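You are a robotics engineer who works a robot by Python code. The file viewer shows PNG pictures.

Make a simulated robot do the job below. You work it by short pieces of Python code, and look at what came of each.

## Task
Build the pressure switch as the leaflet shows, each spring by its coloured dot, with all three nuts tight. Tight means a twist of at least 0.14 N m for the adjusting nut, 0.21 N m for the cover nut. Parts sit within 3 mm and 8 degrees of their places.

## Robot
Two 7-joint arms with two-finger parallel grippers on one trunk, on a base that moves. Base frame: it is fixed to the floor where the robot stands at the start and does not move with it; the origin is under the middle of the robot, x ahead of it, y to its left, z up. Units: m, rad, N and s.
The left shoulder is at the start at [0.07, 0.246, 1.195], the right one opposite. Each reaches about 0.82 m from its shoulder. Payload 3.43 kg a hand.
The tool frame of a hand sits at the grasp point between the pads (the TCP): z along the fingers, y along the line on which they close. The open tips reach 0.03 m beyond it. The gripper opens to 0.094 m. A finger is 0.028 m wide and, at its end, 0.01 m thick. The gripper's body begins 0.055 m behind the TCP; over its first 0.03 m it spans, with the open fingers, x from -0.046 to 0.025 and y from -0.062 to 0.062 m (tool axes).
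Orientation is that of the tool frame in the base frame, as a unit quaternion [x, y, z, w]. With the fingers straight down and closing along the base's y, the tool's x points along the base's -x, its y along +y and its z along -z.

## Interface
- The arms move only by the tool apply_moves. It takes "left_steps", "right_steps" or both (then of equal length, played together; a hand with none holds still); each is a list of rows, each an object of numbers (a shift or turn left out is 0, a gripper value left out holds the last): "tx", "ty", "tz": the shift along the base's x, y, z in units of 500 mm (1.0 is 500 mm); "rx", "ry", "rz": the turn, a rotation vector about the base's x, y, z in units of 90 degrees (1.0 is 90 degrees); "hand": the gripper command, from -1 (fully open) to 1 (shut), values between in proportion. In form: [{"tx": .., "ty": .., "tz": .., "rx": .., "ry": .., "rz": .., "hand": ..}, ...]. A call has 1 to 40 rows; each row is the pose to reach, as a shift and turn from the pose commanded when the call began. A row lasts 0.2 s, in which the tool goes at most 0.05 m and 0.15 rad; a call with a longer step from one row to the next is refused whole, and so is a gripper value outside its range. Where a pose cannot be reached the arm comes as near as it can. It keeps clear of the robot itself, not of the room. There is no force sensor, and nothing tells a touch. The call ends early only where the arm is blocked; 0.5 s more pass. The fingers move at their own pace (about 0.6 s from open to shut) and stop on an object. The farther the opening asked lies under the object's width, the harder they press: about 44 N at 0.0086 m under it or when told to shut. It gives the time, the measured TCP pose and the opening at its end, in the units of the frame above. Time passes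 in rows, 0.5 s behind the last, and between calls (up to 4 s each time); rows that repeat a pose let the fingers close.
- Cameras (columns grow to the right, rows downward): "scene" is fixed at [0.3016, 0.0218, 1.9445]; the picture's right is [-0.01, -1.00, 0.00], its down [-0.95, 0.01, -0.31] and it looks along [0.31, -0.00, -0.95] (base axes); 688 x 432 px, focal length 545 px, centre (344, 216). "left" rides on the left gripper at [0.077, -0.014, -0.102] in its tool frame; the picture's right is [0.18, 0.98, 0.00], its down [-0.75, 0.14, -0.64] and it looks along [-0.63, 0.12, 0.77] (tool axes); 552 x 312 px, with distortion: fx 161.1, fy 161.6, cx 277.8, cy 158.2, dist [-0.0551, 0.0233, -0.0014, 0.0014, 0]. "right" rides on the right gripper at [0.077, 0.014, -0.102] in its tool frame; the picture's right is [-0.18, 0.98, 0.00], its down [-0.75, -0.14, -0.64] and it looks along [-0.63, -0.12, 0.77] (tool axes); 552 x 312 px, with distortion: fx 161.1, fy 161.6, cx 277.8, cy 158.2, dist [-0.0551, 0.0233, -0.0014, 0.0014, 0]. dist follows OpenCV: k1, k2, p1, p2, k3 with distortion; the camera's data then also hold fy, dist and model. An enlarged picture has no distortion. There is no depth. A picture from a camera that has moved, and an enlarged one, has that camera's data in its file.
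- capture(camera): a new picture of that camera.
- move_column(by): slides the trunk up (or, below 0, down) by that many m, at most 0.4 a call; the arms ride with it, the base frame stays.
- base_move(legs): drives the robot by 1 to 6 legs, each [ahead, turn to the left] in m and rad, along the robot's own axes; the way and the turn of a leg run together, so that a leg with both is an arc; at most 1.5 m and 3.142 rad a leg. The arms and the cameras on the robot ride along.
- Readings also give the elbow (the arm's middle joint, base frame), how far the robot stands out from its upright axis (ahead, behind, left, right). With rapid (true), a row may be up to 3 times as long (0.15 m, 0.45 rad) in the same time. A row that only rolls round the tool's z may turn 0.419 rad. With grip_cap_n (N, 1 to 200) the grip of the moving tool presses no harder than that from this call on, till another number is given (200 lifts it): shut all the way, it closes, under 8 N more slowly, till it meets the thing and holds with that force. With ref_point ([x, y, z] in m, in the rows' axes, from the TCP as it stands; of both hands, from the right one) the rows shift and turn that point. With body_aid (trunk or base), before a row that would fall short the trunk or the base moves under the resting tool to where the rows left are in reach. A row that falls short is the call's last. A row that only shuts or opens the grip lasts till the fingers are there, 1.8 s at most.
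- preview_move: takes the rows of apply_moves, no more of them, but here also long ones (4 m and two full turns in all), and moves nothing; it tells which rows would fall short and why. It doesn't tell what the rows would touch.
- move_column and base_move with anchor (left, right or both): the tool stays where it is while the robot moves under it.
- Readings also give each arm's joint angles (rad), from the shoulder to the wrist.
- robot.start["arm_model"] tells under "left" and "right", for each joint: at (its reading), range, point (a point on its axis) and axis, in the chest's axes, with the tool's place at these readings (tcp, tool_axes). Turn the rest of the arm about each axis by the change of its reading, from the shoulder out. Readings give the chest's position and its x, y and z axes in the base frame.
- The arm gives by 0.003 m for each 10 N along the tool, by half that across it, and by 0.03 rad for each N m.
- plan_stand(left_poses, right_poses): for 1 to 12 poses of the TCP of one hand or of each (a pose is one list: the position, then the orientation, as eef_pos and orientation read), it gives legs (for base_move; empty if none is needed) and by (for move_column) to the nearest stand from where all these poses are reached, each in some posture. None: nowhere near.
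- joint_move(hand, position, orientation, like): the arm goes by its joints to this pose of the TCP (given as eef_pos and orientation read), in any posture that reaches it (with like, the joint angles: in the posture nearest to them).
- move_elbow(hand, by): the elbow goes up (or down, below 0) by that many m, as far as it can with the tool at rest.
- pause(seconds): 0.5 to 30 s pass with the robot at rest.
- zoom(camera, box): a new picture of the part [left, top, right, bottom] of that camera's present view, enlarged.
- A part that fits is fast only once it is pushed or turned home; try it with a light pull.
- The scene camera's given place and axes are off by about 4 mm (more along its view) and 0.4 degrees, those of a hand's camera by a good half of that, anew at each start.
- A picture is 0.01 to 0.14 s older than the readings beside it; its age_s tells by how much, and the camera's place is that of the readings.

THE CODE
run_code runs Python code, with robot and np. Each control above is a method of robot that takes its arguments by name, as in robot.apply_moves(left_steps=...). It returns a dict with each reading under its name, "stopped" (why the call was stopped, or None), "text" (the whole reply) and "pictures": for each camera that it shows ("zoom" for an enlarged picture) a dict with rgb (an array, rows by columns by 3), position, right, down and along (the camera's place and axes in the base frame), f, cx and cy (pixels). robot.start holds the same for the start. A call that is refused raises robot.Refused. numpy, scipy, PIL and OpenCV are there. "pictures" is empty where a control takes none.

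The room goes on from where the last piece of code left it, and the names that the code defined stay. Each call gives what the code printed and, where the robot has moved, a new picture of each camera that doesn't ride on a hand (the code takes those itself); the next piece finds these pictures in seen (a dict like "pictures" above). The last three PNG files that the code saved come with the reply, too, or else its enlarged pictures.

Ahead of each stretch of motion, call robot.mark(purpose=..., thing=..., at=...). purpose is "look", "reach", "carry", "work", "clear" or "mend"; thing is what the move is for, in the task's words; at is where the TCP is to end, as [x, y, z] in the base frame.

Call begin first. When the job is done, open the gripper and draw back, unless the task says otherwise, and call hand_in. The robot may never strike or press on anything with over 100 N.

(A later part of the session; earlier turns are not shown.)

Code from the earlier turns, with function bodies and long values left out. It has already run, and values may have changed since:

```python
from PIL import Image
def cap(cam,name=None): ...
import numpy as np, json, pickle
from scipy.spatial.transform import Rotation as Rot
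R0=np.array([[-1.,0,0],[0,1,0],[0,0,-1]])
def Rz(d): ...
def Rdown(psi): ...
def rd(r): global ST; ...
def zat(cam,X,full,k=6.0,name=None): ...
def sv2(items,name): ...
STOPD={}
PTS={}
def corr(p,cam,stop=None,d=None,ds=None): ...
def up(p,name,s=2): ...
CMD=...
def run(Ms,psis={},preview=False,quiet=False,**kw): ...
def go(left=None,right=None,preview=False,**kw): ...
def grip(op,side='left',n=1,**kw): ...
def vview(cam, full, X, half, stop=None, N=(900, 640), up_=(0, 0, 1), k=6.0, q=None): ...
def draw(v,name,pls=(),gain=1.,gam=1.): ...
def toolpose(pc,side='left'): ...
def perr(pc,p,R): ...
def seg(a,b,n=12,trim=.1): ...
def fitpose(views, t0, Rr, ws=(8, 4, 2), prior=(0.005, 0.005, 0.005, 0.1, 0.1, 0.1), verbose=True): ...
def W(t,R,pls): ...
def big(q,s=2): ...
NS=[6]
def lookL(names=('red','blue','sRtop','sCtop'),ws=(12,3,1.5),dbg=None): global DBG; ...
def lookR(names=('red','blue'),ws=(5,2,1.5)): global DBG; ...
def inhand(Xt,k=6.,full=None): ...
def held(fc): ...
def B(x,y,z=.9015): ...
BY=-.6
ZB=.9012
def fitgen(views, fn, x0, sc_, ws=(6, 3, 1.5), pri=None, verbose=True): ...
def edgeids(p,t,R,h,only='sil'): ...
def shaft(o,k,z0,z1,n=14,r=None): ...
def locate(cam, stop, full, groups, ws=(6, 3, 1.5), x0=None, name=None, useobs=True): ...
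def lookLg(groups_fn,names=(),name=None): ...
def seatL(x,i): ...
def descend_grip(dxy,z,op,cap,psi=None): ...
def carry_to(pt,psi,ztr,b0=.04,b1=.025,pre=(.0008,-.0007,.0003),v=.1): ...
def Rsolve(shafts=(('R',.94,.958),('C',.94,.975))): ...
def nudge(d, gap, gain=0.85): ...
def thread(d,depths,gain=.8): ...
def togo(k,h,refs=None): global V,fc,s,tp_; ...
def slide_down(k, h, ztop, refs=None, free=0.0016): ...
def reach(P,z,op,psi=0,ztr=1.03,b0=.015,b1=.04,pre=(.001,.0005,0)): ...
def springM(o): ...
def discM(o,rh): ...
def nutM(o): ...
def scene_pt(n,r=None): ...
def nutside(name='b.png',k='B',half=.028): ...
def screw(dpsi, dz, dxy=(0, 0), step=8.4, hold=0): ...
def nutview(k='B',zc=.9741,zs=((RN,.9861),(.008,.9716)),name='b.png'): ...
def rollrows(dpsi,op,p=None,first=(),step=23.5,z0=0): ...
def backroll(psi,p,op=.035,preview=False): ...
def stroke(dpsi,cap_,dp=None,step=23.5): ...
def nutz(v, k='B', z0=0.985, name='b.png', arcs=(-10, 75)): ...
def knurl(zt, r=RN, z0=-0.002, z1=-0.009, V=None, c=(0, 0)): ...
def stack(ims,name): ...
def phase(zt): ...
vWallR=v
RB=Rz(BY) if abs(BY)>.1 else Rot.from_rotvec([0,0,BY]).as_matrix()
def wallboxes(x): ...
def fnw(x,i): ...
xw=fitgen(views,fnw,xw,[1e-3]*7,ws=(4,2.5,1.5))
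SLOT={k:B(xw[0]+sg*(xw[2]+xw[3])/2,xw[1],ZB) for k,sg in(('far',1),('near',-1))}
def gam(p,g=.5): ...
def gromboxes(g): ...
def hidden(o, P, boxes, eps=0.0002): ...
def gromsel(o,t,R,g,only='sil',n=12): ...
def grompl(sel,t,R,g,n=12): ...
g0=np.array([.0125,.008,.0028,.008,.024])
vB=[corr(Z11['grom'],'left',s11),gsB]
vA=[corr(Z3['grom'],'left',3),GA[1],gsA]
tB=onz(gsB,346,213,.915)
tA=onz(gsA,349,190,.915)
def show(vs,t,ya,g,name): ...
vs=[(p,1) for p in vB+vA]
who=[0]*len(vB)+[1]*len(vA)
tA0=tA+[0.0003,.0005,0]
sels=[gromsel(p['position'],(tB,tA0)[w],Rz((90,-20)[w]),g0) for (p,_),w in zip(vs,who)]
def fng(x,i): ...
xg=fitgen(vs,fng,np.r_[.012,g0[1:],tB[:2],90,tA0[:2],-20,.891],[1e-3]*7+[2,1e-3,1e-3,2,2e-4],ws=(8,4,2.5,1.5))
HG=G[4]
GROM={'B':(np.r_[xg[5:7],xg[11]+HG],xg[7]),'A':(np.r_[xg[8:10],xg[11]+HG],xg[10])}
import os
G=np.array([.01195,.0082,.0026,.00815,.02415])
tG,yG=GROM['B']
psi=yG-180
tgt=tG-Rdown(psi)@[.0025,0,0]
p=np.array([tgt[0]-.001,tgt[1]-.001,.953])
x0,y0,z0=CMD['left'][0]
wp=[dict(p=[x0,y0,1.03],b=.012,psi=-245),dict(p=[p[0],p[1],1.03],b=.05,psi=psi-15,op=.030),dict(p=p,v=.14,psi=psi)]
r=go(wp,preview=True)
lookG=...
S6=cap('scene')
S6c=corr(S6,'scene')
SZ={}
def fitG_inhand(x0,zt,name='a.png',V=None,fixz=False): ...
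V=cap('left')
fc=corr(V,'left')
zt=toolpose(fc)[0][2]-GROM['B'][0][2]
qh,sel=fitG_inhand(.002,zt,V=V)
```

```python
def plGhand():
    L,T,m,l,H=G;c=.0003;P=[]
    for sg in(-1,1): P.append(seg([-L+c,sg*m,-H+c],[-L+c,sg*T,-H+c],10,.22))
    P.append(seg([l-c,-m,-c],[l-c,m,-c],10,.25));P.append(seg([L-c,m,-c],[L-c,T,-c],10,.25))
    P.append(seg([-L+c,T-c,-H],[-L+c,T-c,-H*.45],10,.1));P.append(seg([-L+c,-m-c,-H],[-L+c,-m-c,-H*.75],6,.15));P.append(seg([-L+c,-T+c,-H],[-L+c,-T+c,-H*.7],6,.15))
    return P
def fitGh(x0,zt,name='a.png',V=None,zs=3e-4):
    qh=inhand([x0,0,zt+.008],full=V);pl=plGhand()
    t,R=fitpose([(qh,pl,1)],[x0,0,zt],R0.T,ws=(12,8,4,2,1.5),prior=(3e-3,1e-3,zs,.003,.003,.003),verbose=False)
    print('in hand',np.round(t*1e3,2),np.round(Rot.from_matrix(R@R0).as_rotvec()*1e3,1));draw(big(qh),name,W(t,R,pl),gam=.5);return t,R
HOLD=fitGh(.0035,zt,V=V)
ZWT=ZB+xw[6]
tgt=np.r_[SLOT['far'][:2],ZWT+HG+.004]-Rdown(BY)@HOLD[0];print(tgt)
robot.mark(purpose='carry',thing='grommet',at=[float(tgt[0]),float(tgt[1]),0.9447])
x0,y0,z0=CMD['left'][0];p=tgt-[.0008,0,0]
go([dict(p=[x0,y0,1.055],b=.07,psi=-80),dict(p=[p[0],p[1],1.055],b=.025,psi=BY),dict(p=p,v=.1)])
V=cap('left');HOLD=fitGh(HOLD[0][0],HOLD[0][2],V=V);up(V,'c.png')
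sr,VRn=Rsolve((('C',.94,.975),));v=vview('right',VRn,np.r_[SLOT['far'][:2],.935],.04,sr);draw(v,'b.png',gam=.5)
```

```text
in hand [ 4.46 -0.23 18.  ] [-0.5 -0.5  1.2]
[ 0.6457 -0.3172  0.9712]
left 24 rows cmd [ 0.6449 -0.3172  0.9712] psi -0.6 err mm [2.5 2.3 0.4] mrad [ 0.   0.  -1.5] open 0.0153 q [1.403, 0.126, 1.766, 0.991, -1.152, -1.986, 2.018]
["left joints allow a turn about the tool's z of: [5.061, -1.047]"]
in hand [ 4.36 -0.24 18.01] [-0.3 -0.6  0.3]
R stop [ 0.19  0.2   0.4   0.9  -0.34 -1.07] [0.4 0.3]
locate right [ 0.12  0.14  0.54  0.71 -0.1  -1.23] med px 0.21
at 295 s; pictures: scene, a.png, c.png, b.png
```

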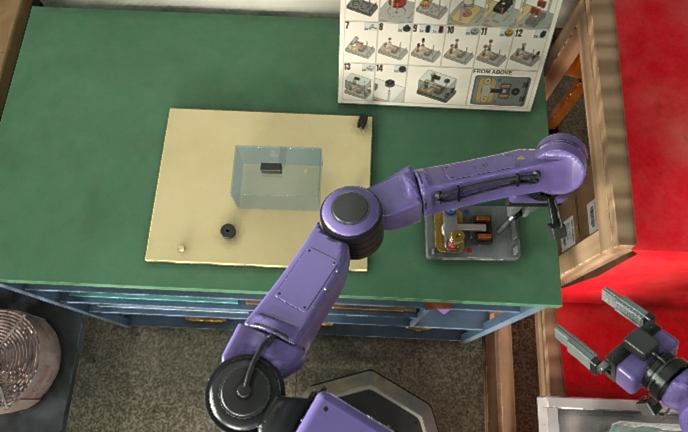

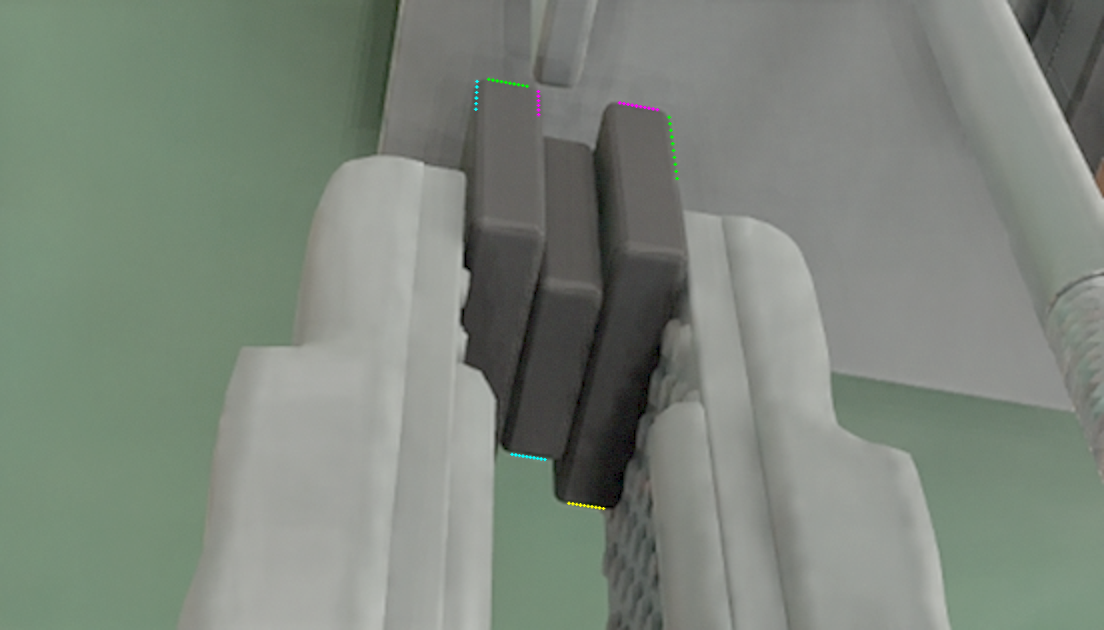

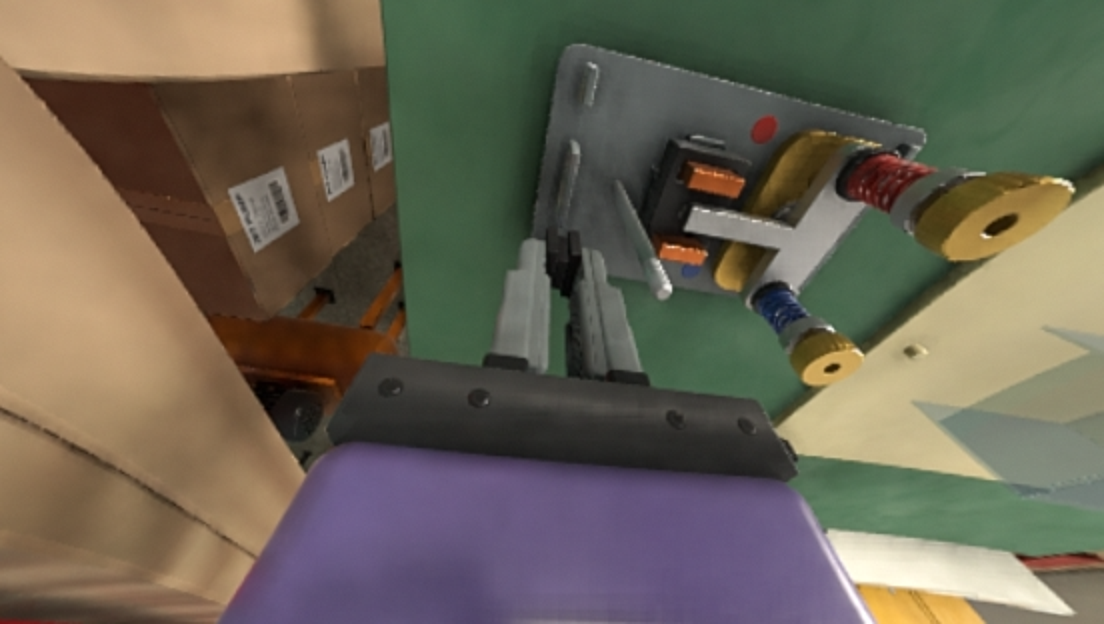

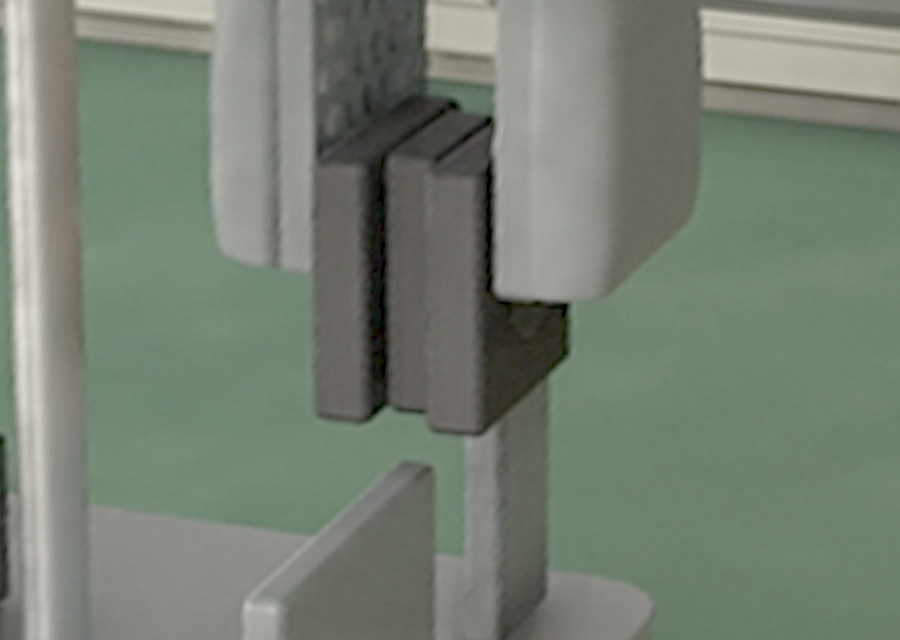

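```python
def rsil(o,t,R,c,h,e,r,f0=0.,f1=1.,n=10):
    # silhouette of the rounded edge e=(axis,i,j,si,sj) of a box (centre c, half sizes h in the frame t,R)
    ax,i,j,si,sj=e;a=np.array(c,float);a[i]+=si*(h[i]-r);a[j]+=sj*(h[j]-r);b=a.copy();a[ax]-=h[ax]-1.5*r;b[ax]+=h[ax]-1.5*r
    P=a+np.linspace(f0,f1,n)[:,None]*(b-a);ol=R.T@(o-t);dv=np.eye(3)[ax];nn=np.cross(P-ol,dv);nn/=np.linalg.norm(nn,axis=1)[:,None]
    out=np.zeros(3);out[i]=si;out[j]=sj;nn*=np.sign(nn@out)[:,None]
    return t+(P+r*nn)@R.T
def wallpl(o,x,ks=(0,1,2),r=.0007,skip=()):
    out=[]
    for k,(t,h) in enumerate(wallboxes(x)):
        if k not in ks: continue
        g=[rsil(o,t,RB,np.zeros(3),h,e,r) for e in edgeids(dict(position=o),t,RB,h,'sil') if not(e[0]!=2 and e[4]<0) and (k,e[0]) not in skip]
        out.append(g)
    return out
s,V,fc=lookL(('red','sCtop'))
qs_=[corr(zat('left',t,fc),'left',s) for t,h in wallboxes(xw)[:2]]
vs=[(vWallR,3),(SZ['wall'],1),(qs_[0],1),(qs_[1],1)];kk=[(0,1,2),(0,1,2),(0,),(1,)]
fnw2=lambda x,i:sum(wallpl(vs[i][0]['position'],x,kk[i]),[])
xw2=fitgen(vs,fnw2,xw,[1e-3]*7,ws=(5,2.5,1.5))
ims=[]
for i in(2,3): draw(big(vs[i][0]),'a.png',fnw2(xw2,i),gam=.7);ims.append(dict(rgb=np.array(Image.open('a.png'))[:,250:850]))
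sv2(ims,'a.png');draw(big(SZ['wall']),'b.png',fnw2(xw2,1),gam=.7);draw(vWallR,'c.png',fnw2(xw2,0),gam=.6)
```

```text
stop 110 [ 0.   -0.55 -0.02  0.69  0.21 -0.05] ['red', 'sCtop'] res [ 0.6  0.2 -0.5 -0.1]
tool err (array([ 2.37,  1.13, -0.65]), array([0.6, 1.4, 0.7])) tool [ 0.6473 -0.3161  0.9706]
fit [-0.0001, -0.12725, 0.01754, 0.03451, 0.04799, 0.00381, 0.02413] med res 0.32
at 295 s; pictures: a.png, b.png, c.png
```

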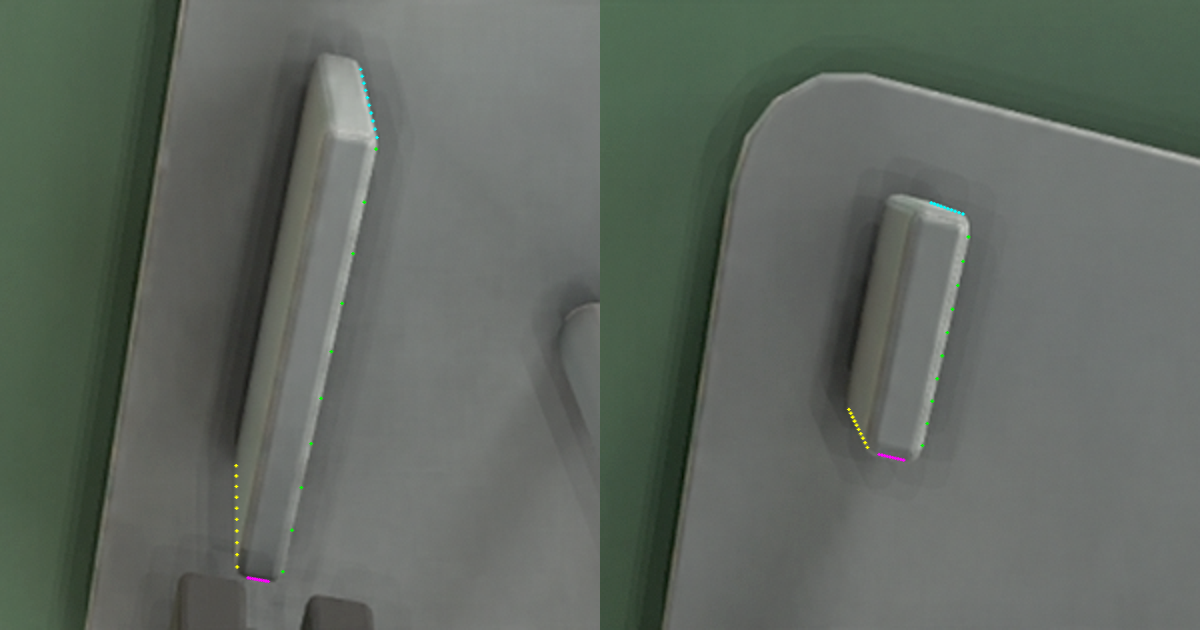

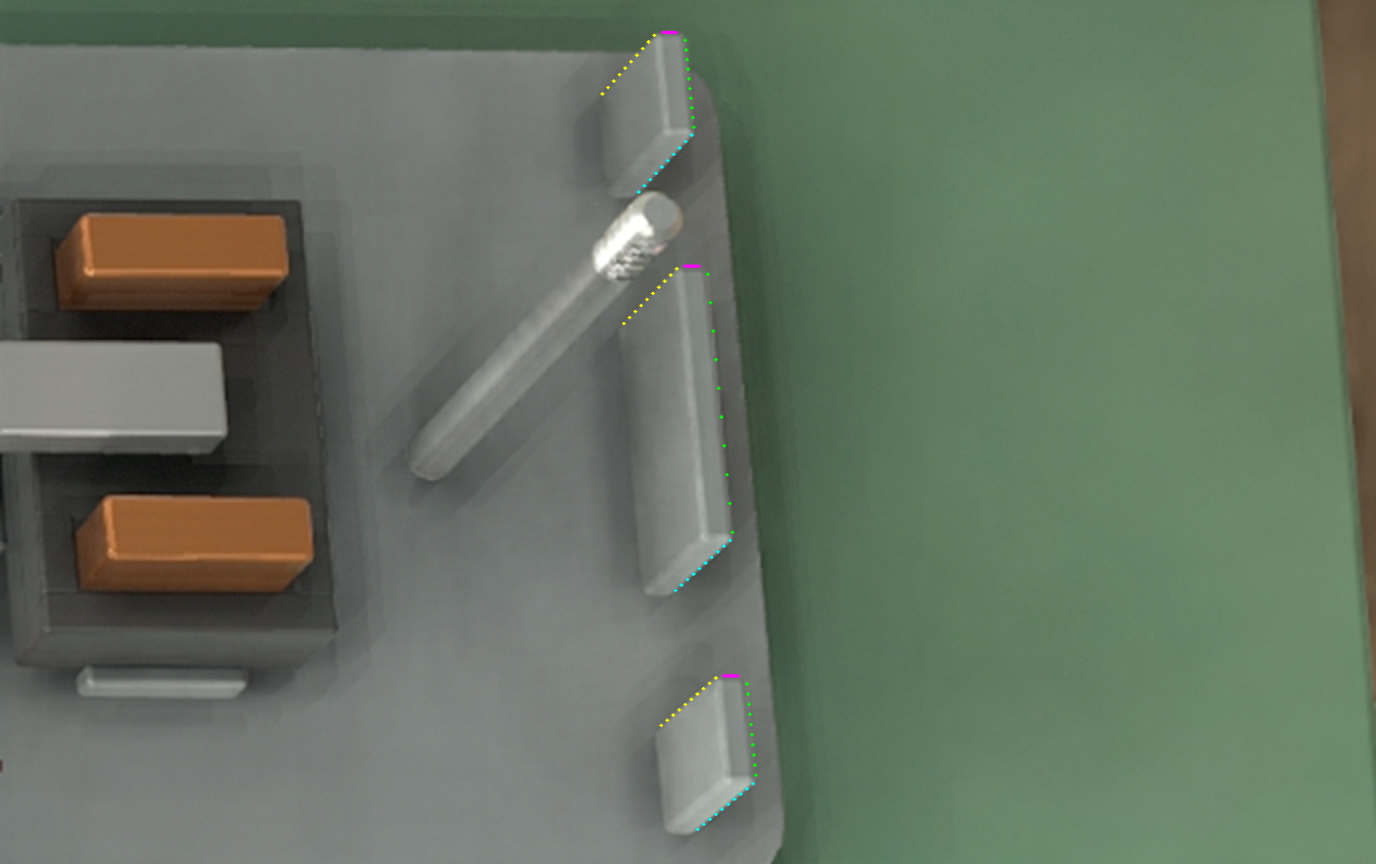

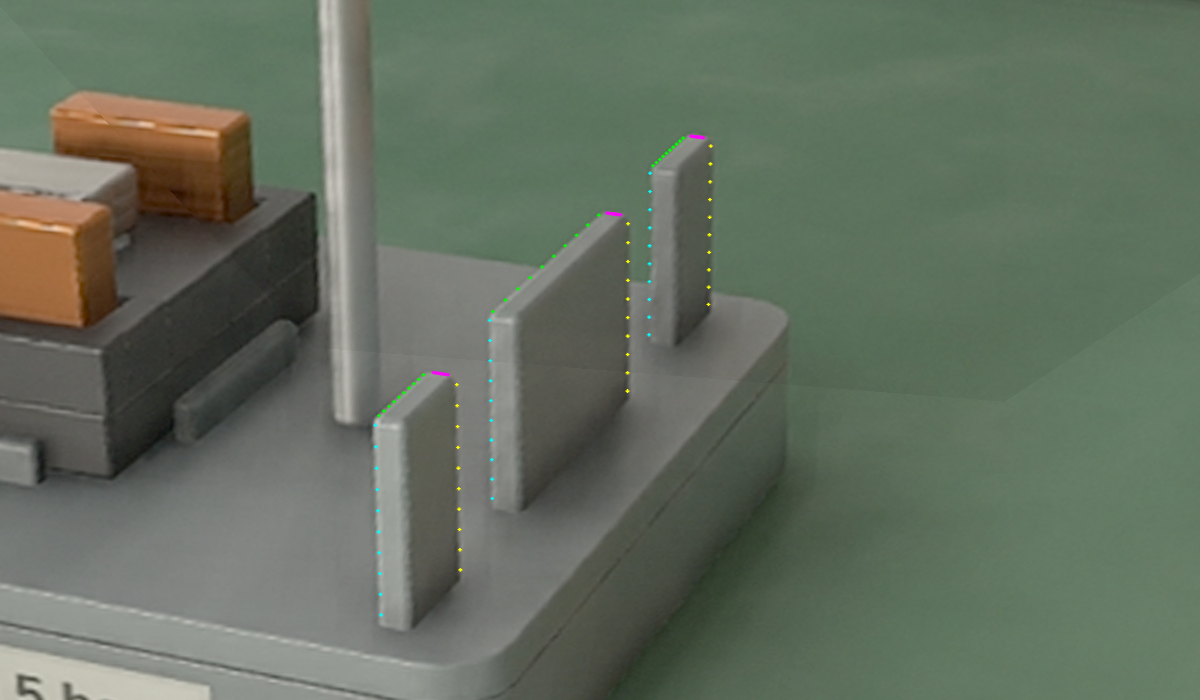

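```python
xw=xw2.copy();ZWT=ZB+xw[6]
SLOT={k:B(xw[0]+sg*(xw[2]+xw[3])/2,xw[1],ZB) for k,sg in(('far',1),('near',-1))}
def gpl(o,t,R,g,side):
    bx=gromboxes(g);r=.0008;f=lambda k,e,a=0,b=1,n=10:rsil(o,t,R,bx[k][0],bx[k][1],e,r,a,b,n)
    if side=='L': return [f(0,(1,0,2,-1,-1)),f(1,(1,0,2,-1,-1)),f(2,(1,0,2,-1,-1),.15,.7),f(2,(1,0,2,1,1),.15,.85),f(1,(1,0,2,1,1),0,.8),f(1,(2,0,1,-1,1),0,.55),f(0,(2,0,1,-1,1),0,.22,6),f(1,(2,0,1,-1,-1),0,.2,6)]
    return [f(1,(2,0,1,-1,1),0,.5),f(1,(1,0,2,-1,-1)),f(0,(1,0,2,-1,-1)),f(2,(1,0,2,-1,-1),.45,1,6),f(0,(0,1,2,-1,-1)),f(0,(2,0,1,1,-1),0,.17,5),f(1,(1,0,2,1,1),.1,.9),f(2,(1,0,2,1,1),.1,.9),f(1,(0,1,2,1,1),.1,.9)]
def lookGrom(k,free=False,name='a.png'):
    global s,V,fc,HOLD,G,tg_,Rg_
    ks=(0,1) if k=='far' else (1,)
    s,V,fc=lookLg(lambda o:wallpl(o,xw,ks),('red','sCtop'))
    sr,VRn=lookR(('red',));o=corr(VRn,'right',sr)['position']
    locate('right',sr,VRn,[shaft(o,'C',.94,.975)]+wallpl(o,xw,(0,1) if k=='far' else (1,)),x0=STOPD[('right',3)])
    t0,R0_=held(fc);ql=corr(zat('left',t0-[0,0,.01],fc),'left',s);qr=vview('right',VRn,t0-[0,0,.018],.035,sr)
    vs=[(ql,1),(qr,2.5)]
    def fn(x,i): return gpl(vs[i][0]['position'],t0+x[:3],Rot.from_rotvec(x[3:6]).as_matrix()@R0_,x[6:],'LR'[i])
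    x=fitgen(vs,fn,np.r_[np.zeros(6),G],[1e-3]*3+[.01]*3+[1e-3]*5,pri=[2e-3]*3+[.02]*3+[3e-4 if free else 1e-6]*5,ws=(6,3,2,1.5),verbose=free)
    if free: G=x[6:].copy()
    tg_,Rg_=t0+x[:3],Rot.from_rotvec(x[3:6]).as_matrix()@R0_;tt,Rt=toolpose(fc);HOLD=(Rt.T@(tg_-tt),Rt.T@Rg_)
    bot=tg_+Rg_@[0,0,-G[4]];d=np.r_[SLOT[k][:2],ZWT]-bot
    print('hold',np.round(HOLD[0]*1e3,2),'tilt mrad',np.round(Rot.from_matrix(Rg_@RB.T).as_rotvec()*1e3,1),'to go (bottom to slot mouth)',np.round(d*1e3,2))
    if name:
        draw(big(ql),name,fn(x,0),gam=.5);i1=np.array(Image.open(name))[:,250:850];draw(qr,name,fn(x,1),gam=.5);i2=np.array(Image.open(name))[:,150:750];sv2([dict(rgb=i1),dict(rgb=i2)],name)
    return d
d=lookGrom('far',free=True);print(G*1e3)
```

```text
stop 111 [ 0.   -0.55 -0.02  0.7   0.21 -0.05] ['red', 'sCtop'] res [ 0.6  0.2 -0.5 -0.1]
locate left [ 0.01 -0.51 -0.01  0.9   0.01  0.15] med px 0.23
tool [ 0.6473 -0.3161  0.9706] err (array([ 2.38,  1.16, -0.65]), array([0.8, 1.2, 0.9]))
R stop [ 0.24  0.27  0.58  1.06 -0.5  -1.06] [0.5 0.4]
locate right [ 0.06 -0.1   0.93  0.41 -0.44 -0.29] med px 0.19
fit [0.00048, 0.00016, -0.00065, -0.00666, 0.00413, 0.00112, 0.01203, 0.00805, 0.00244, 0.008, 0.02385] med res 0.16
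hold [ 3.89 -0.08 18.65] tilt mrad [-5.5  4.7  1.8] to go (bottom to slot mouth) [-2.07 -1.22 -2.77]
[12.0317  8.0452  2.4436  8.0038 23.8484]
at 295 s; pictures: a.png
```

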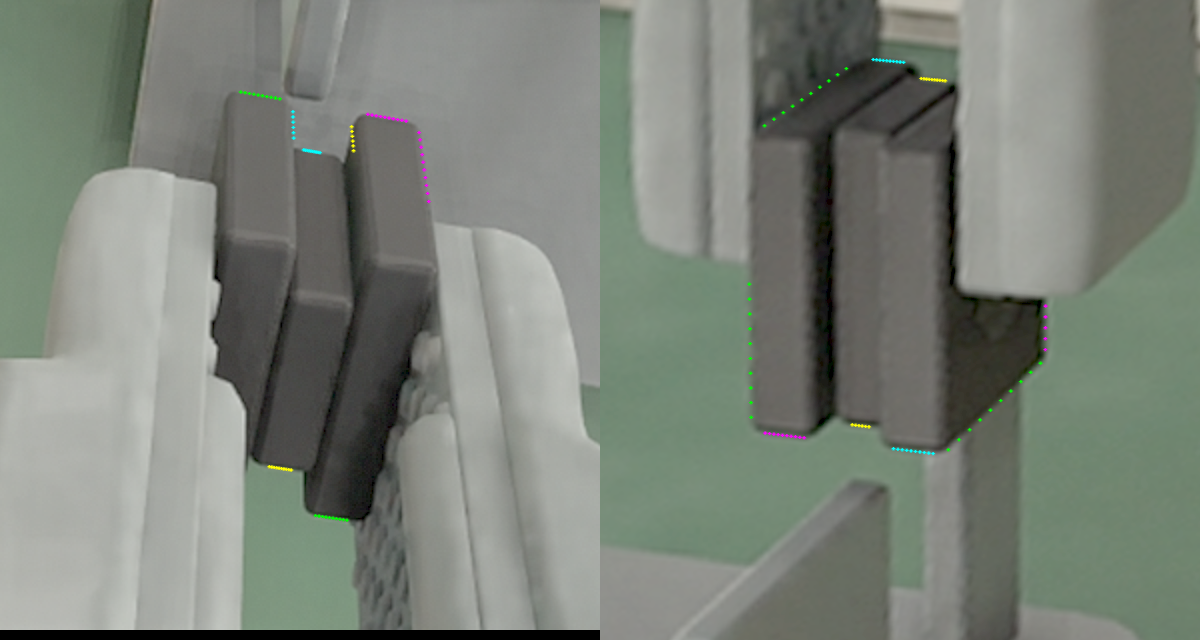

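```python
nudge(d,.0009,gain=.8)
d=lookGrom('far')
```

```text
left 1 rows cmd [ 0.6433 -0.3182  0.9694] psi -0.6 err mm [-0.3  0.7  0.2] mrad [ 0.   0.  -1.5] open 0.0153 q [1.403, 0.119, 1.763, 0.991, -1.152, -1.983, 2.023]
["left joints allow a turn about the tool's z of: [5.061, -1.047]"]
stop 112 [ 1.25 -1.28 -0.29 -0.2  -0.22 -0.05] ['red', 'sCtop'] res [-0.2  0.1 -0.1  0. ]
locate left [ 1.38 -1.05 -0.54  0.19  0.25  0.17] med px 0.29
tool [ 0.6439 -0.3185  0.9698] err (array([ 0.66, -0.3 ,  0.4 ]), array([ 1.8, -0.9,  0. ]))
R stop [ 0.24  0.24  0.55  1.02 -0.48 -1.07] [0.4 0.4]
locate right [ 0.07 -0.07  0.92  0.21 -0.54 -0.16] med px 0.21
hold [ 3.74 -0.04 18.88] tilt mrad [-1.   4.6  2.5] to go (bottom to slot mouth) [ 1.12  1.05 -1.71]
at 296 s; pictures: scene, a.png
```

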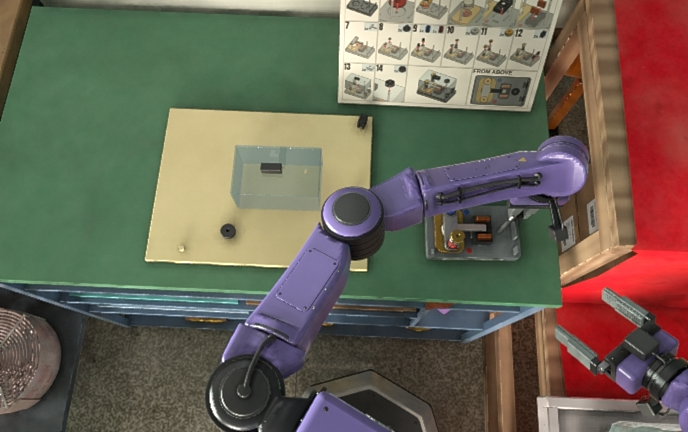

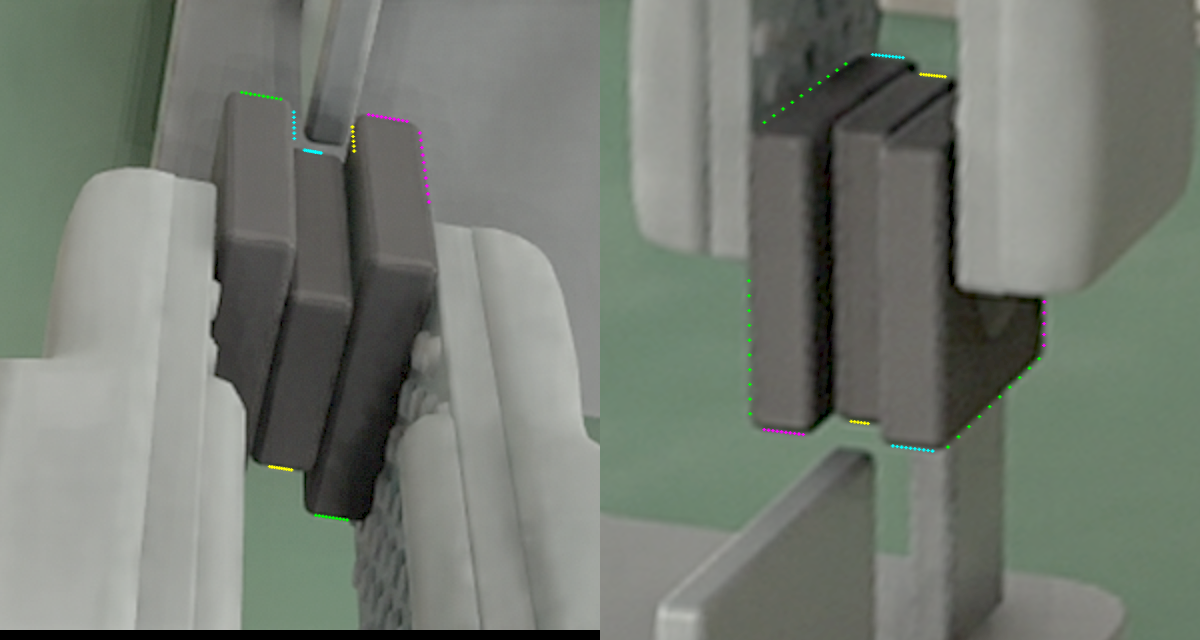

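```python
nudge(d,.0006,gain=.8)
d=lookGrom('far')
```

```text
left 1 rows cmd [ 0.6442 -0.3174  0.9683] psi -0.6 err mm [-0.5  0.1  0.3] mrad [ 0.   0.  -1.5] open 0.0153 q [1.401, 0.12, 1.761, 0.991, -1.155, -1.977, 2.018]
["left joints allow a turn about the tool's z of: [5.061, -1.047]"]
stop 113 [-1.33  0.74 -0.13  1.07  0.04 -0.34] ['red', 'sCtop'] res [ 0.9  0.5 -0.4 -0.5]
locate left [-1.12  1.07 -0.55  1.9   0.57  0.4 ] med px 0.20
tool [ 0.6451 -0.3177  0.9685] err (array([ 0.9 , -0.36,  0.2 ]), array([ 0.5,  0.1, -0.2]))
R stop [ 0.26  0.22  0.55  1.01 -0.49 -1.09] [0.4 0.4]
locate right [ 0.08 -0.09  0.93  0.2  -0.52 -0.2 ] med px 0.18
hold [ 3.68 -0.03 18.96] tilt mrad [-0.5  6.6  1.5] to go (bottom to slot mouth) [-0.    0.27 -0.33]
at 296 s; pictures: scene, a.png
```

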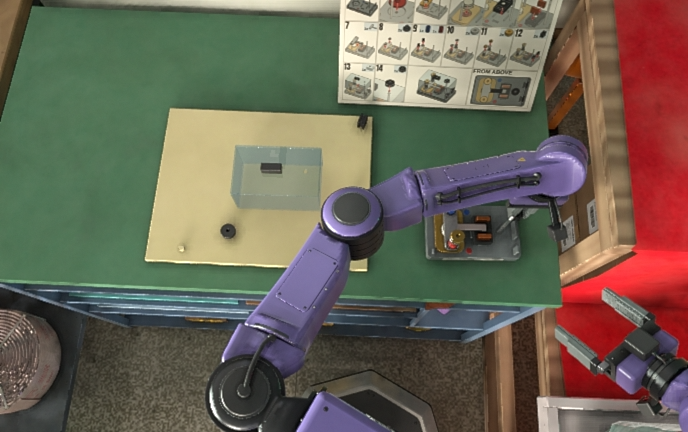

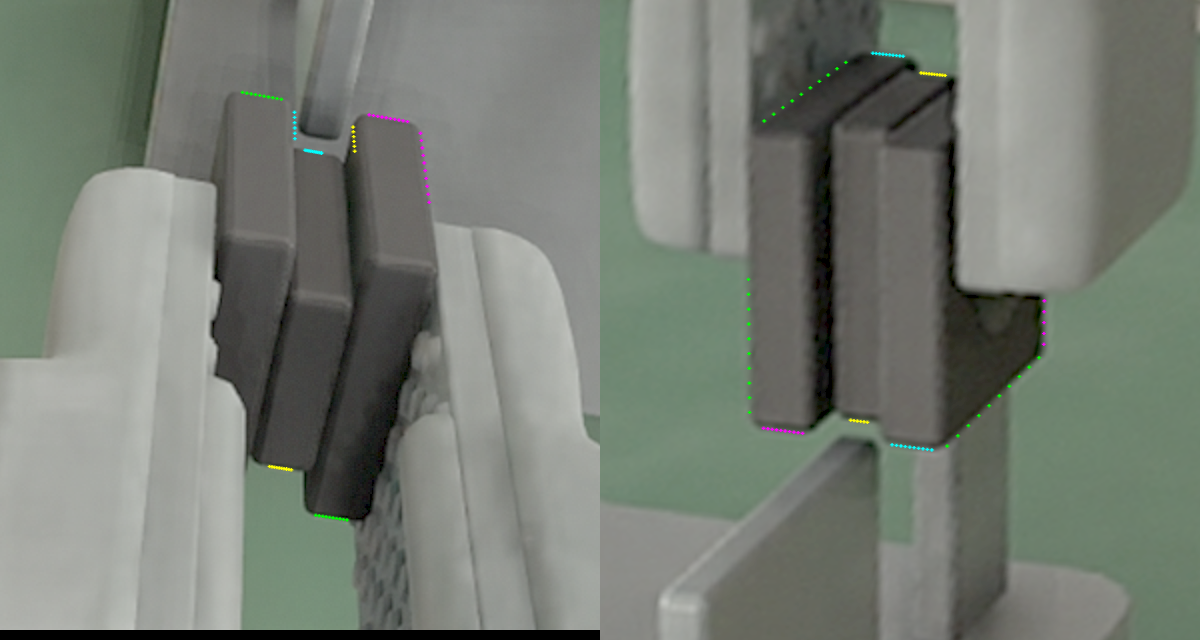

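```python
x0,y0,z0=CMD['left'][0]
run({'left':np.array([[x0-.0001,y0+.00015,z0-k,0,0,0,0] for k in(.001,.0025,.005)])})
d=lookGrom('far')
```

```text
left 3 rows cmd [ 0.6441 -0.3172  0.9633] psi -0.6 err mm [-0.1  0.1  0.7] mrad [ 2.  -2.  -1.5] open 0.0153 q [1.398, 0.113, 1.754, 0.981, -1.162, -1.969, 2.011]
["left joints allow a turn about the tool's z of: [5.061, -1.047]"]
stop 114 [-0.02  0.37 -0.56 -0.09 -0.46 -0.29] ['red', 'sCtop'] res [-0.1  0.4  0.2 -0.3]
locate left [ 0.01  0.41 -0.53  0.03 -0.69  0.03] med px 0.20
tool [ 0.6451 -0.318   0.964 ] err (array([ 1.  , -0.81,  0.72]), array([2.9, 0.9, 1.1]))
R stop [ 0.23  0.28  0.57  1.06 -0.48 -1.04] [0.5 0.4]
locate right [ 0.18  0.02  0.93  0.38 -0.01 -0.49] med px 0.17
hold [ 3.98 -0.05 18.55] tilt mrad [-4.2  1.5 -0. ] to go (bottom to slot mouth) [0.18 0.64 3.75]
at 297 s; pictures: scene, a.png
```

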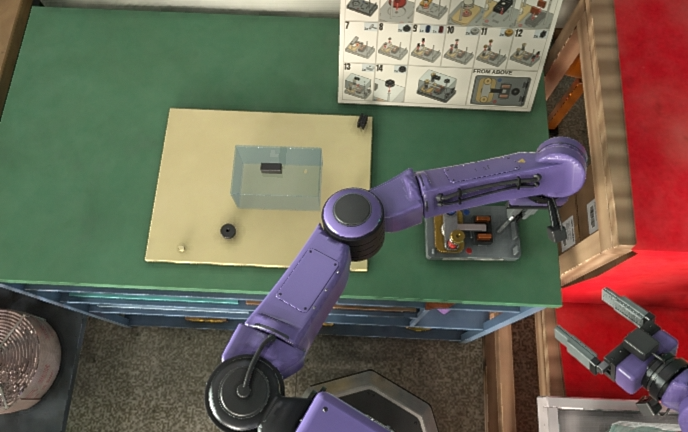

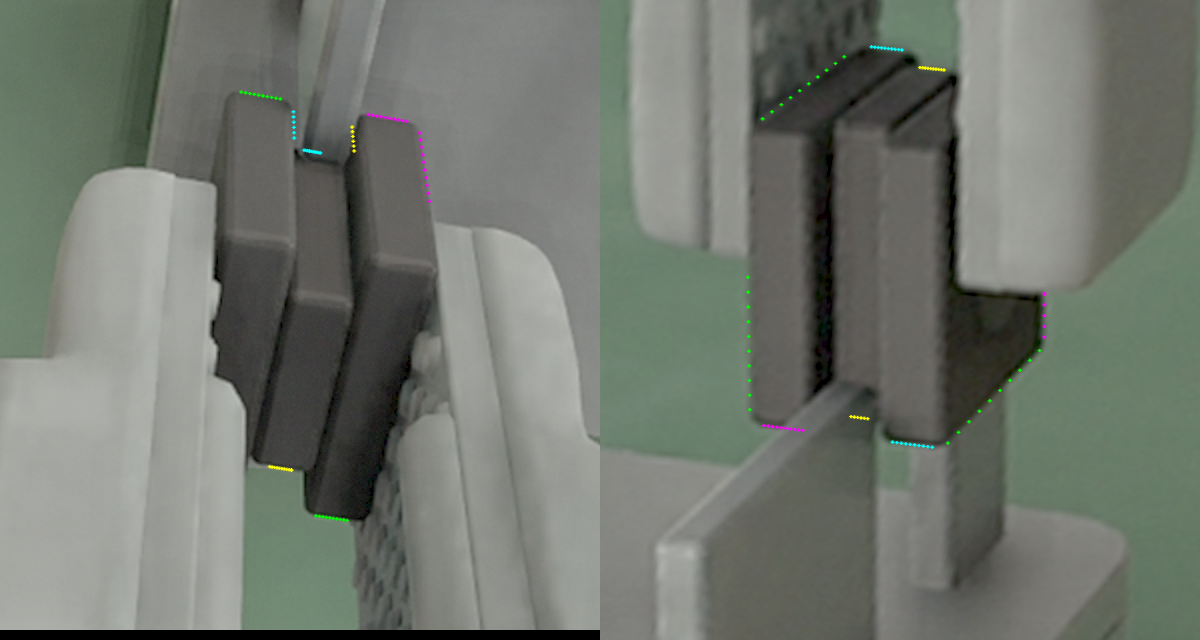

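```python
x0,y0,z0=CMD['left'][0];zb=ZB+G[4]+.0187
go([dict(p=[x0+.0001,y0+.0006,zb+.005],v=.05),dict(p=[x0+.0001,y0+.0006,zb-.003],v=.025)])
def gromside(k,name='b.png'):
    sr,VRn=lookR(('red',));o=corr(VRn,'right',sr)['position']
    locate('right',sr,VRn,[shaft(o,'C',.94,.975)],x0=STOPD[('right',3)])
    v=vview('right',VRn,SLOT[k]+[0,0,.012],.035,sr);t=SLOT[k]+[0,0,G[4]]
    draw(v,name,grompl(gromsel(o,t,RB,G,'all'),t,RB,G),gam=.5);return v
s,V,fc=lookL(('red','sCtop'));print('grommet bottom above base mm',(held(fc)[0][2]-G[4]-ZB)*1e3)
v=gromside('far');up(inhand([0.004,0,.027],full=V),'a.png')
```

```text
left 4 rows cmd [ 0.6442 -0.3166  0.9407] psi -0.6 err mm [-0.9  0.   2.8] mrad [-2.  -4.   0.5] open 0.0153 q [1.365, 0.12, 1.754, 0.986, -1.204, -1.93, 1.99]
["left joints allow a turn about the tool's z of: [5.061, -1.047]"]
stop 115 [-0.   -0.53 -0.58  1.1   0.16 -0.16] ['red', 'sCtop'] res [ 0.7  0.3 -0.7 -0.4]
tool err (array([ 0.69, -0.85,  3.3 ]), array([-1. , -3.2,  1. ])) tool [ 0.6449 -0.3175  0.9441]
grommet bottom above base mm 0.4388673470669957
R stop [ 0.3   0.19  0.58  1.01 -0.55 -1.14] [0.4 0.4]
locate right [ 0.18  0.11  0.83  0.66 -0.17 -1.27] med px 0.16
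at 298 s; pictures: scene, b.png, a.png
```

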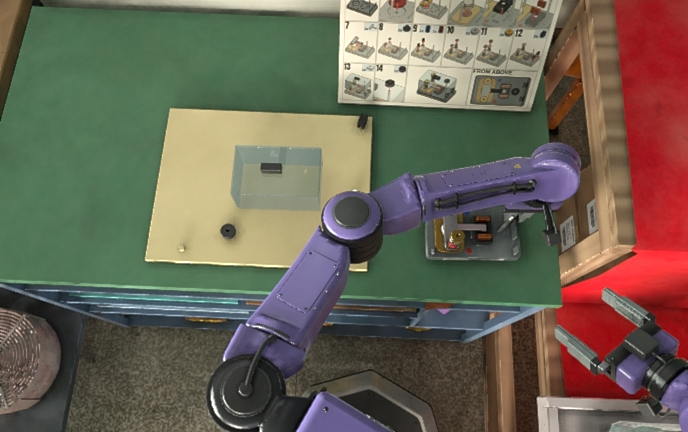

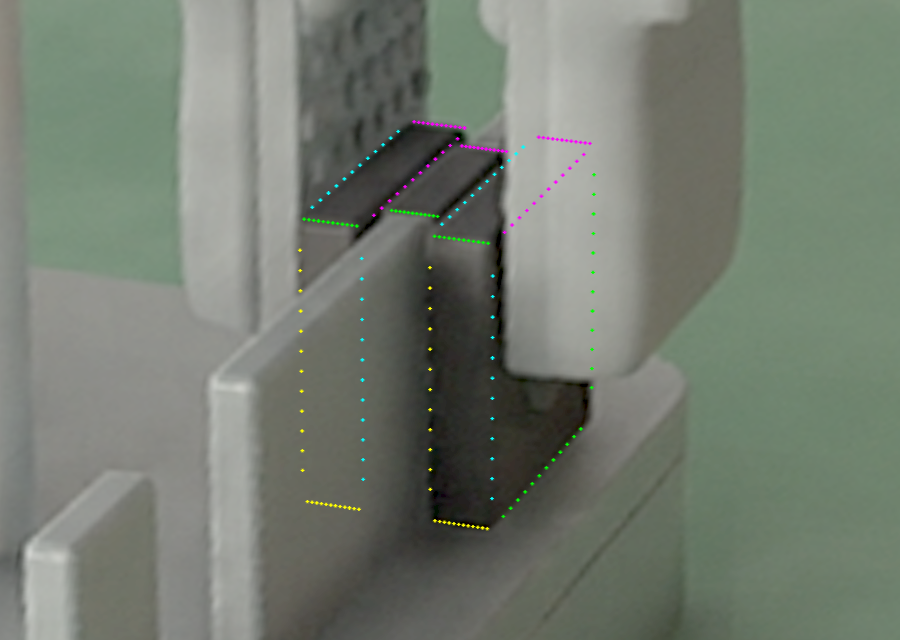

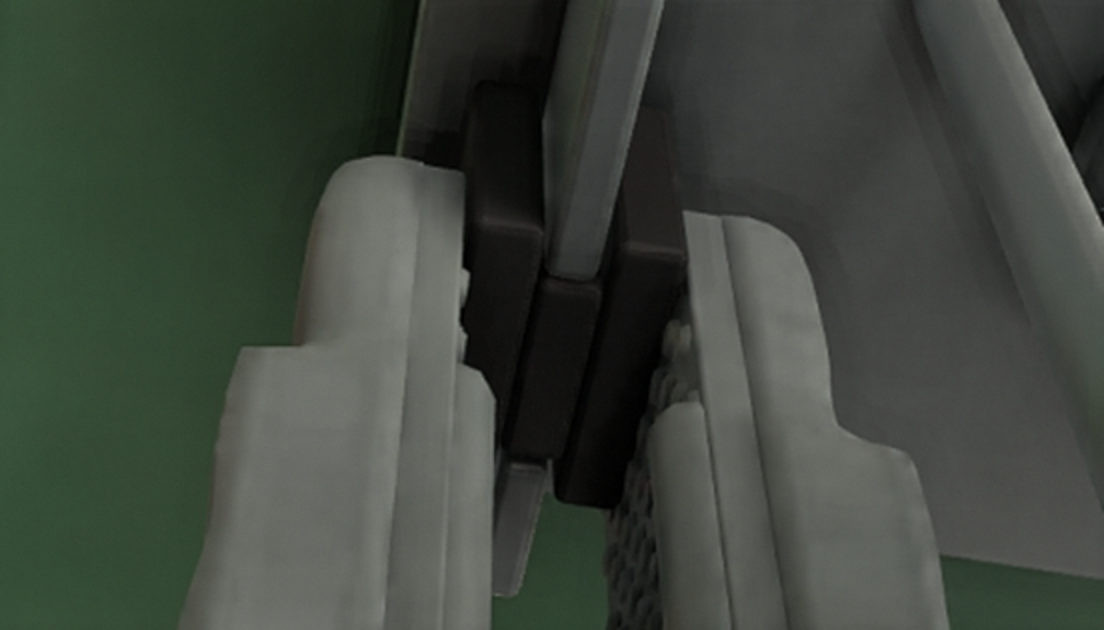

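```python
robot.mark(purpose='work',thing='grommet',at=[0.645,-0.317,0.944])
x0,y0,z0=CMD['left'][0]
run({'left':np.array([[x0,y0,zb-k,0,0,0,0] for k in(.006,.009)])})
s,V,fc=lookL(('red','sCtop'));zp=toolpose(fc)[0][2];i1=inhand([0.004,0,.027],full=V)
run({'left':np.array([[x0,y0,zb-k,0,0,0,0] for k in(.003,-.0025)])})
s,V,fc=lookL(('red','sCtop'));print('rise mm',(toolpose(fc)[0][2]-zp)*1e3);i2=inhand([0.004,0,.027],full=V)
v=gromside('far');sv2([gam(i1),gam(i2)],'a.png')
```

```text
left 2 rows cmd [ 0.6442 -0.3166  0.9347] psi -0.6 err mm [-1.   0.   8.8] mrad [-4.  -6.   0.5] open 0.0153 q [1.367, 0.113, 1.751, 0.974, -1.206, -1.925, 1.981]
["left joints allow a turn about the tool's z of: [4.887, -1.047]"]
stop 116 [-0.29 -0.69 -0.4   0.2   0.08  0.17] ['red', 'sCtop'] res [ 0.1 -0.1 -0.3 -0.1]
tool err (array([ 0.65, -0.64,  9.  ]), array([-1.5, -4.6,  0.3])) tool [ 0.6448 -0.3173  0.9437]
left 2 rows cmd [ 0.6442 -0.3166  0.9462] psi -0.6 err mm [0.5 0.1 0.3] mrad [ 2.  -0.   0.5] open 0.0153 q [1.377, 0.117, 1.744, 0.976, -1.187, -1.932, 1.986]
["left joints allow a turn about the tool's z of: [5.061, -1.047]"]
stop 117 [ 0.87 -0.53 -0.04  0.95  0.21 -0.24] ['red', 'sCtop'] res [ 0.5  0.4 -0.6 -0.2]
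tool err (array([ 1.42, -1.18,  0.34]), array([-1.4,  3.4, -1.8])) tool [ 0.6456 -0.3178  0.9466]
rise mm 2.842351110646568
R stop [ 0.24  0.23  0.52  1.   -0.46 -1.08] [0.4 0.4]
locate right [ 0.11  0.11  0.75  0.75 -0.1  -1.23] med px 0.19
at 300 s; pictures: scene, b.png, a.png
```

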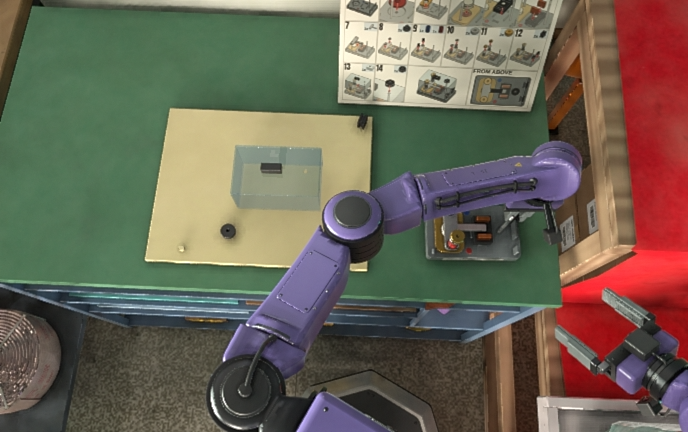

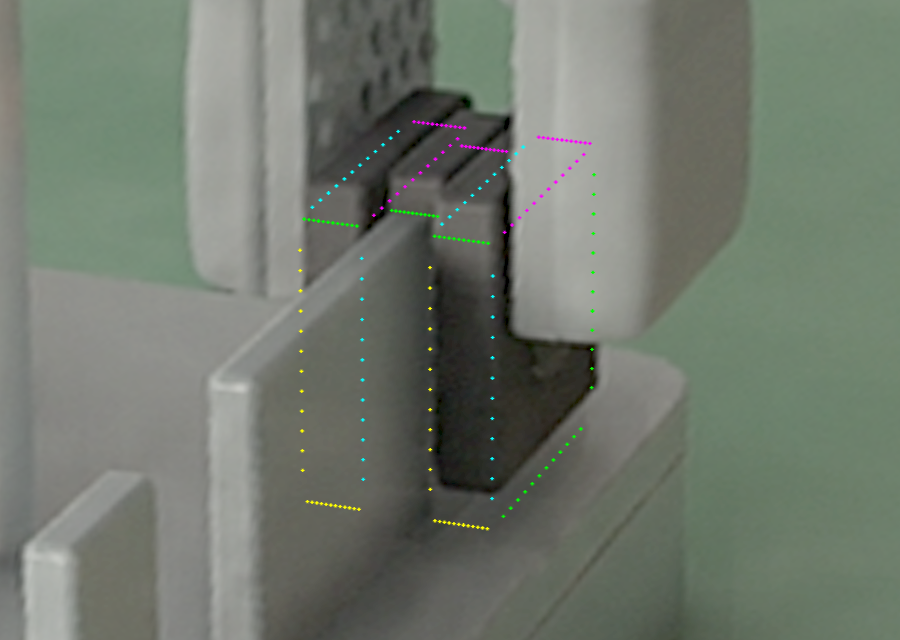

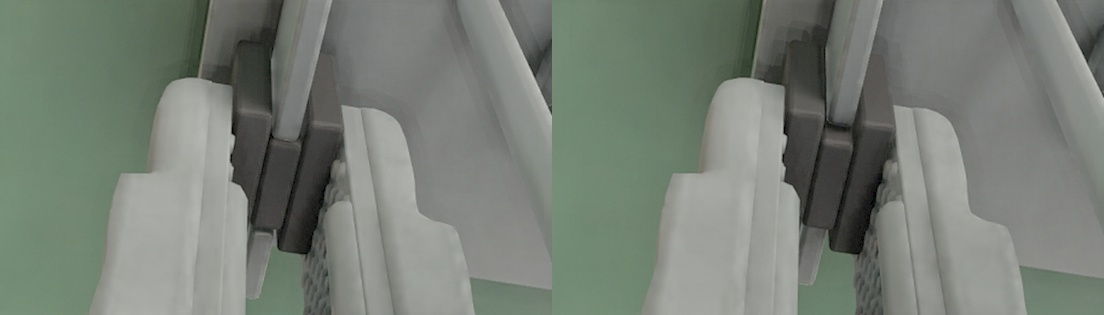

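```python
x0,y0,z0=CMD['left'][0]
run({'left':np.array([[x0-.0002,y0+.0002,zb-k,0,0,0,0] for k in(0,.002)])})
robot.mark(purpose='clear',thing='grommet',at=[0.644,-0.317,1.03])
grip(.027)
tG,yG=GROM['A'];psi=yG
tgt=tG-Rdown(psi)@[-.0035,0,0];p=np.array([tgt[0]-.001,tgt[1]-.001,.953])
x0,y0,z0=CMD['left'][0]
wp=[dict(p=[x0,y0,1.03],b=.03),dict(p=[p[0],p[1],1.02],b=.04,psi=psi,op=.030),dict(p=p,v=.14)]
r=go(wp,preview=True)
if 'every row' in r['text']:
    robot.mark(purpose='reach',thing='second grommet',at=[float(tgt[0]),float(tgt[1]),0.9334])
    go(wp);print(ST['left_elbow'])
    s,V,fc,x=lookG(tG,yG);up(V,'c.png');v=gromside('far')
```

```text
left 2 rows cmd [ 0.644  -0.3164  0.9417] psi -0.6 err mm [-0.2 -0.1  1.8] mrad [-0.  -2.  -1.5] open 0.0153 q [1.374, 0.12, 1.74, 0.979, -1.194, -1.92, 1.981]
["left joints allow a turn about the tool's z of: [5.061, -1.047]"]
left 1 rows cmd [ 0.644  -0.3164  0.9417] psi -0.6 err mm [ 2.   1.3 -0.9] mrad [-4.  -2.   0.5] open 0.027 q [1.37, 0.126, 1.737, 0.988, -1.197, -1.915, 1.981]
["left joints allow a turn about the tool's z of: [5.061, -1.047]"]
every row is in reach
left 14 rows cmd [ 0.8565 -0.0207  0.953 ] psi -21.859985286166207 err mm [1.3 0.9 0.1] mrad [ 3.5 -2.7  1.2] open 0.0299 q [1.258, 0.702, 2.039, 0.942, -1.255, -2.011, 0.991]
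["left joints allow a turn about the tool's z of: [4.014, -2.094]"]
[0.5813, 0.1721, 1.1328]
fit [0.86062, -0.02079, -21.90957] med res 0.51
tool [ 0.858  -0.0207  0.954 ] (array([ 1.53, -0.02,  1.03]), array([ 5.4, -0.2,  3.1])) grommet - tool [ 2.58 -0.11] yaw -21.909570198887554
R stop [ 0.21  0.3   0.57  1.08 -0.48 -1.02] [0.5 0.4]
locate right [ 0.11  0.23  0.8   0.76 -0.11 -1.21] med px 0.20
at 304 s; pictures: scene, a.png, c.png, b.png
```

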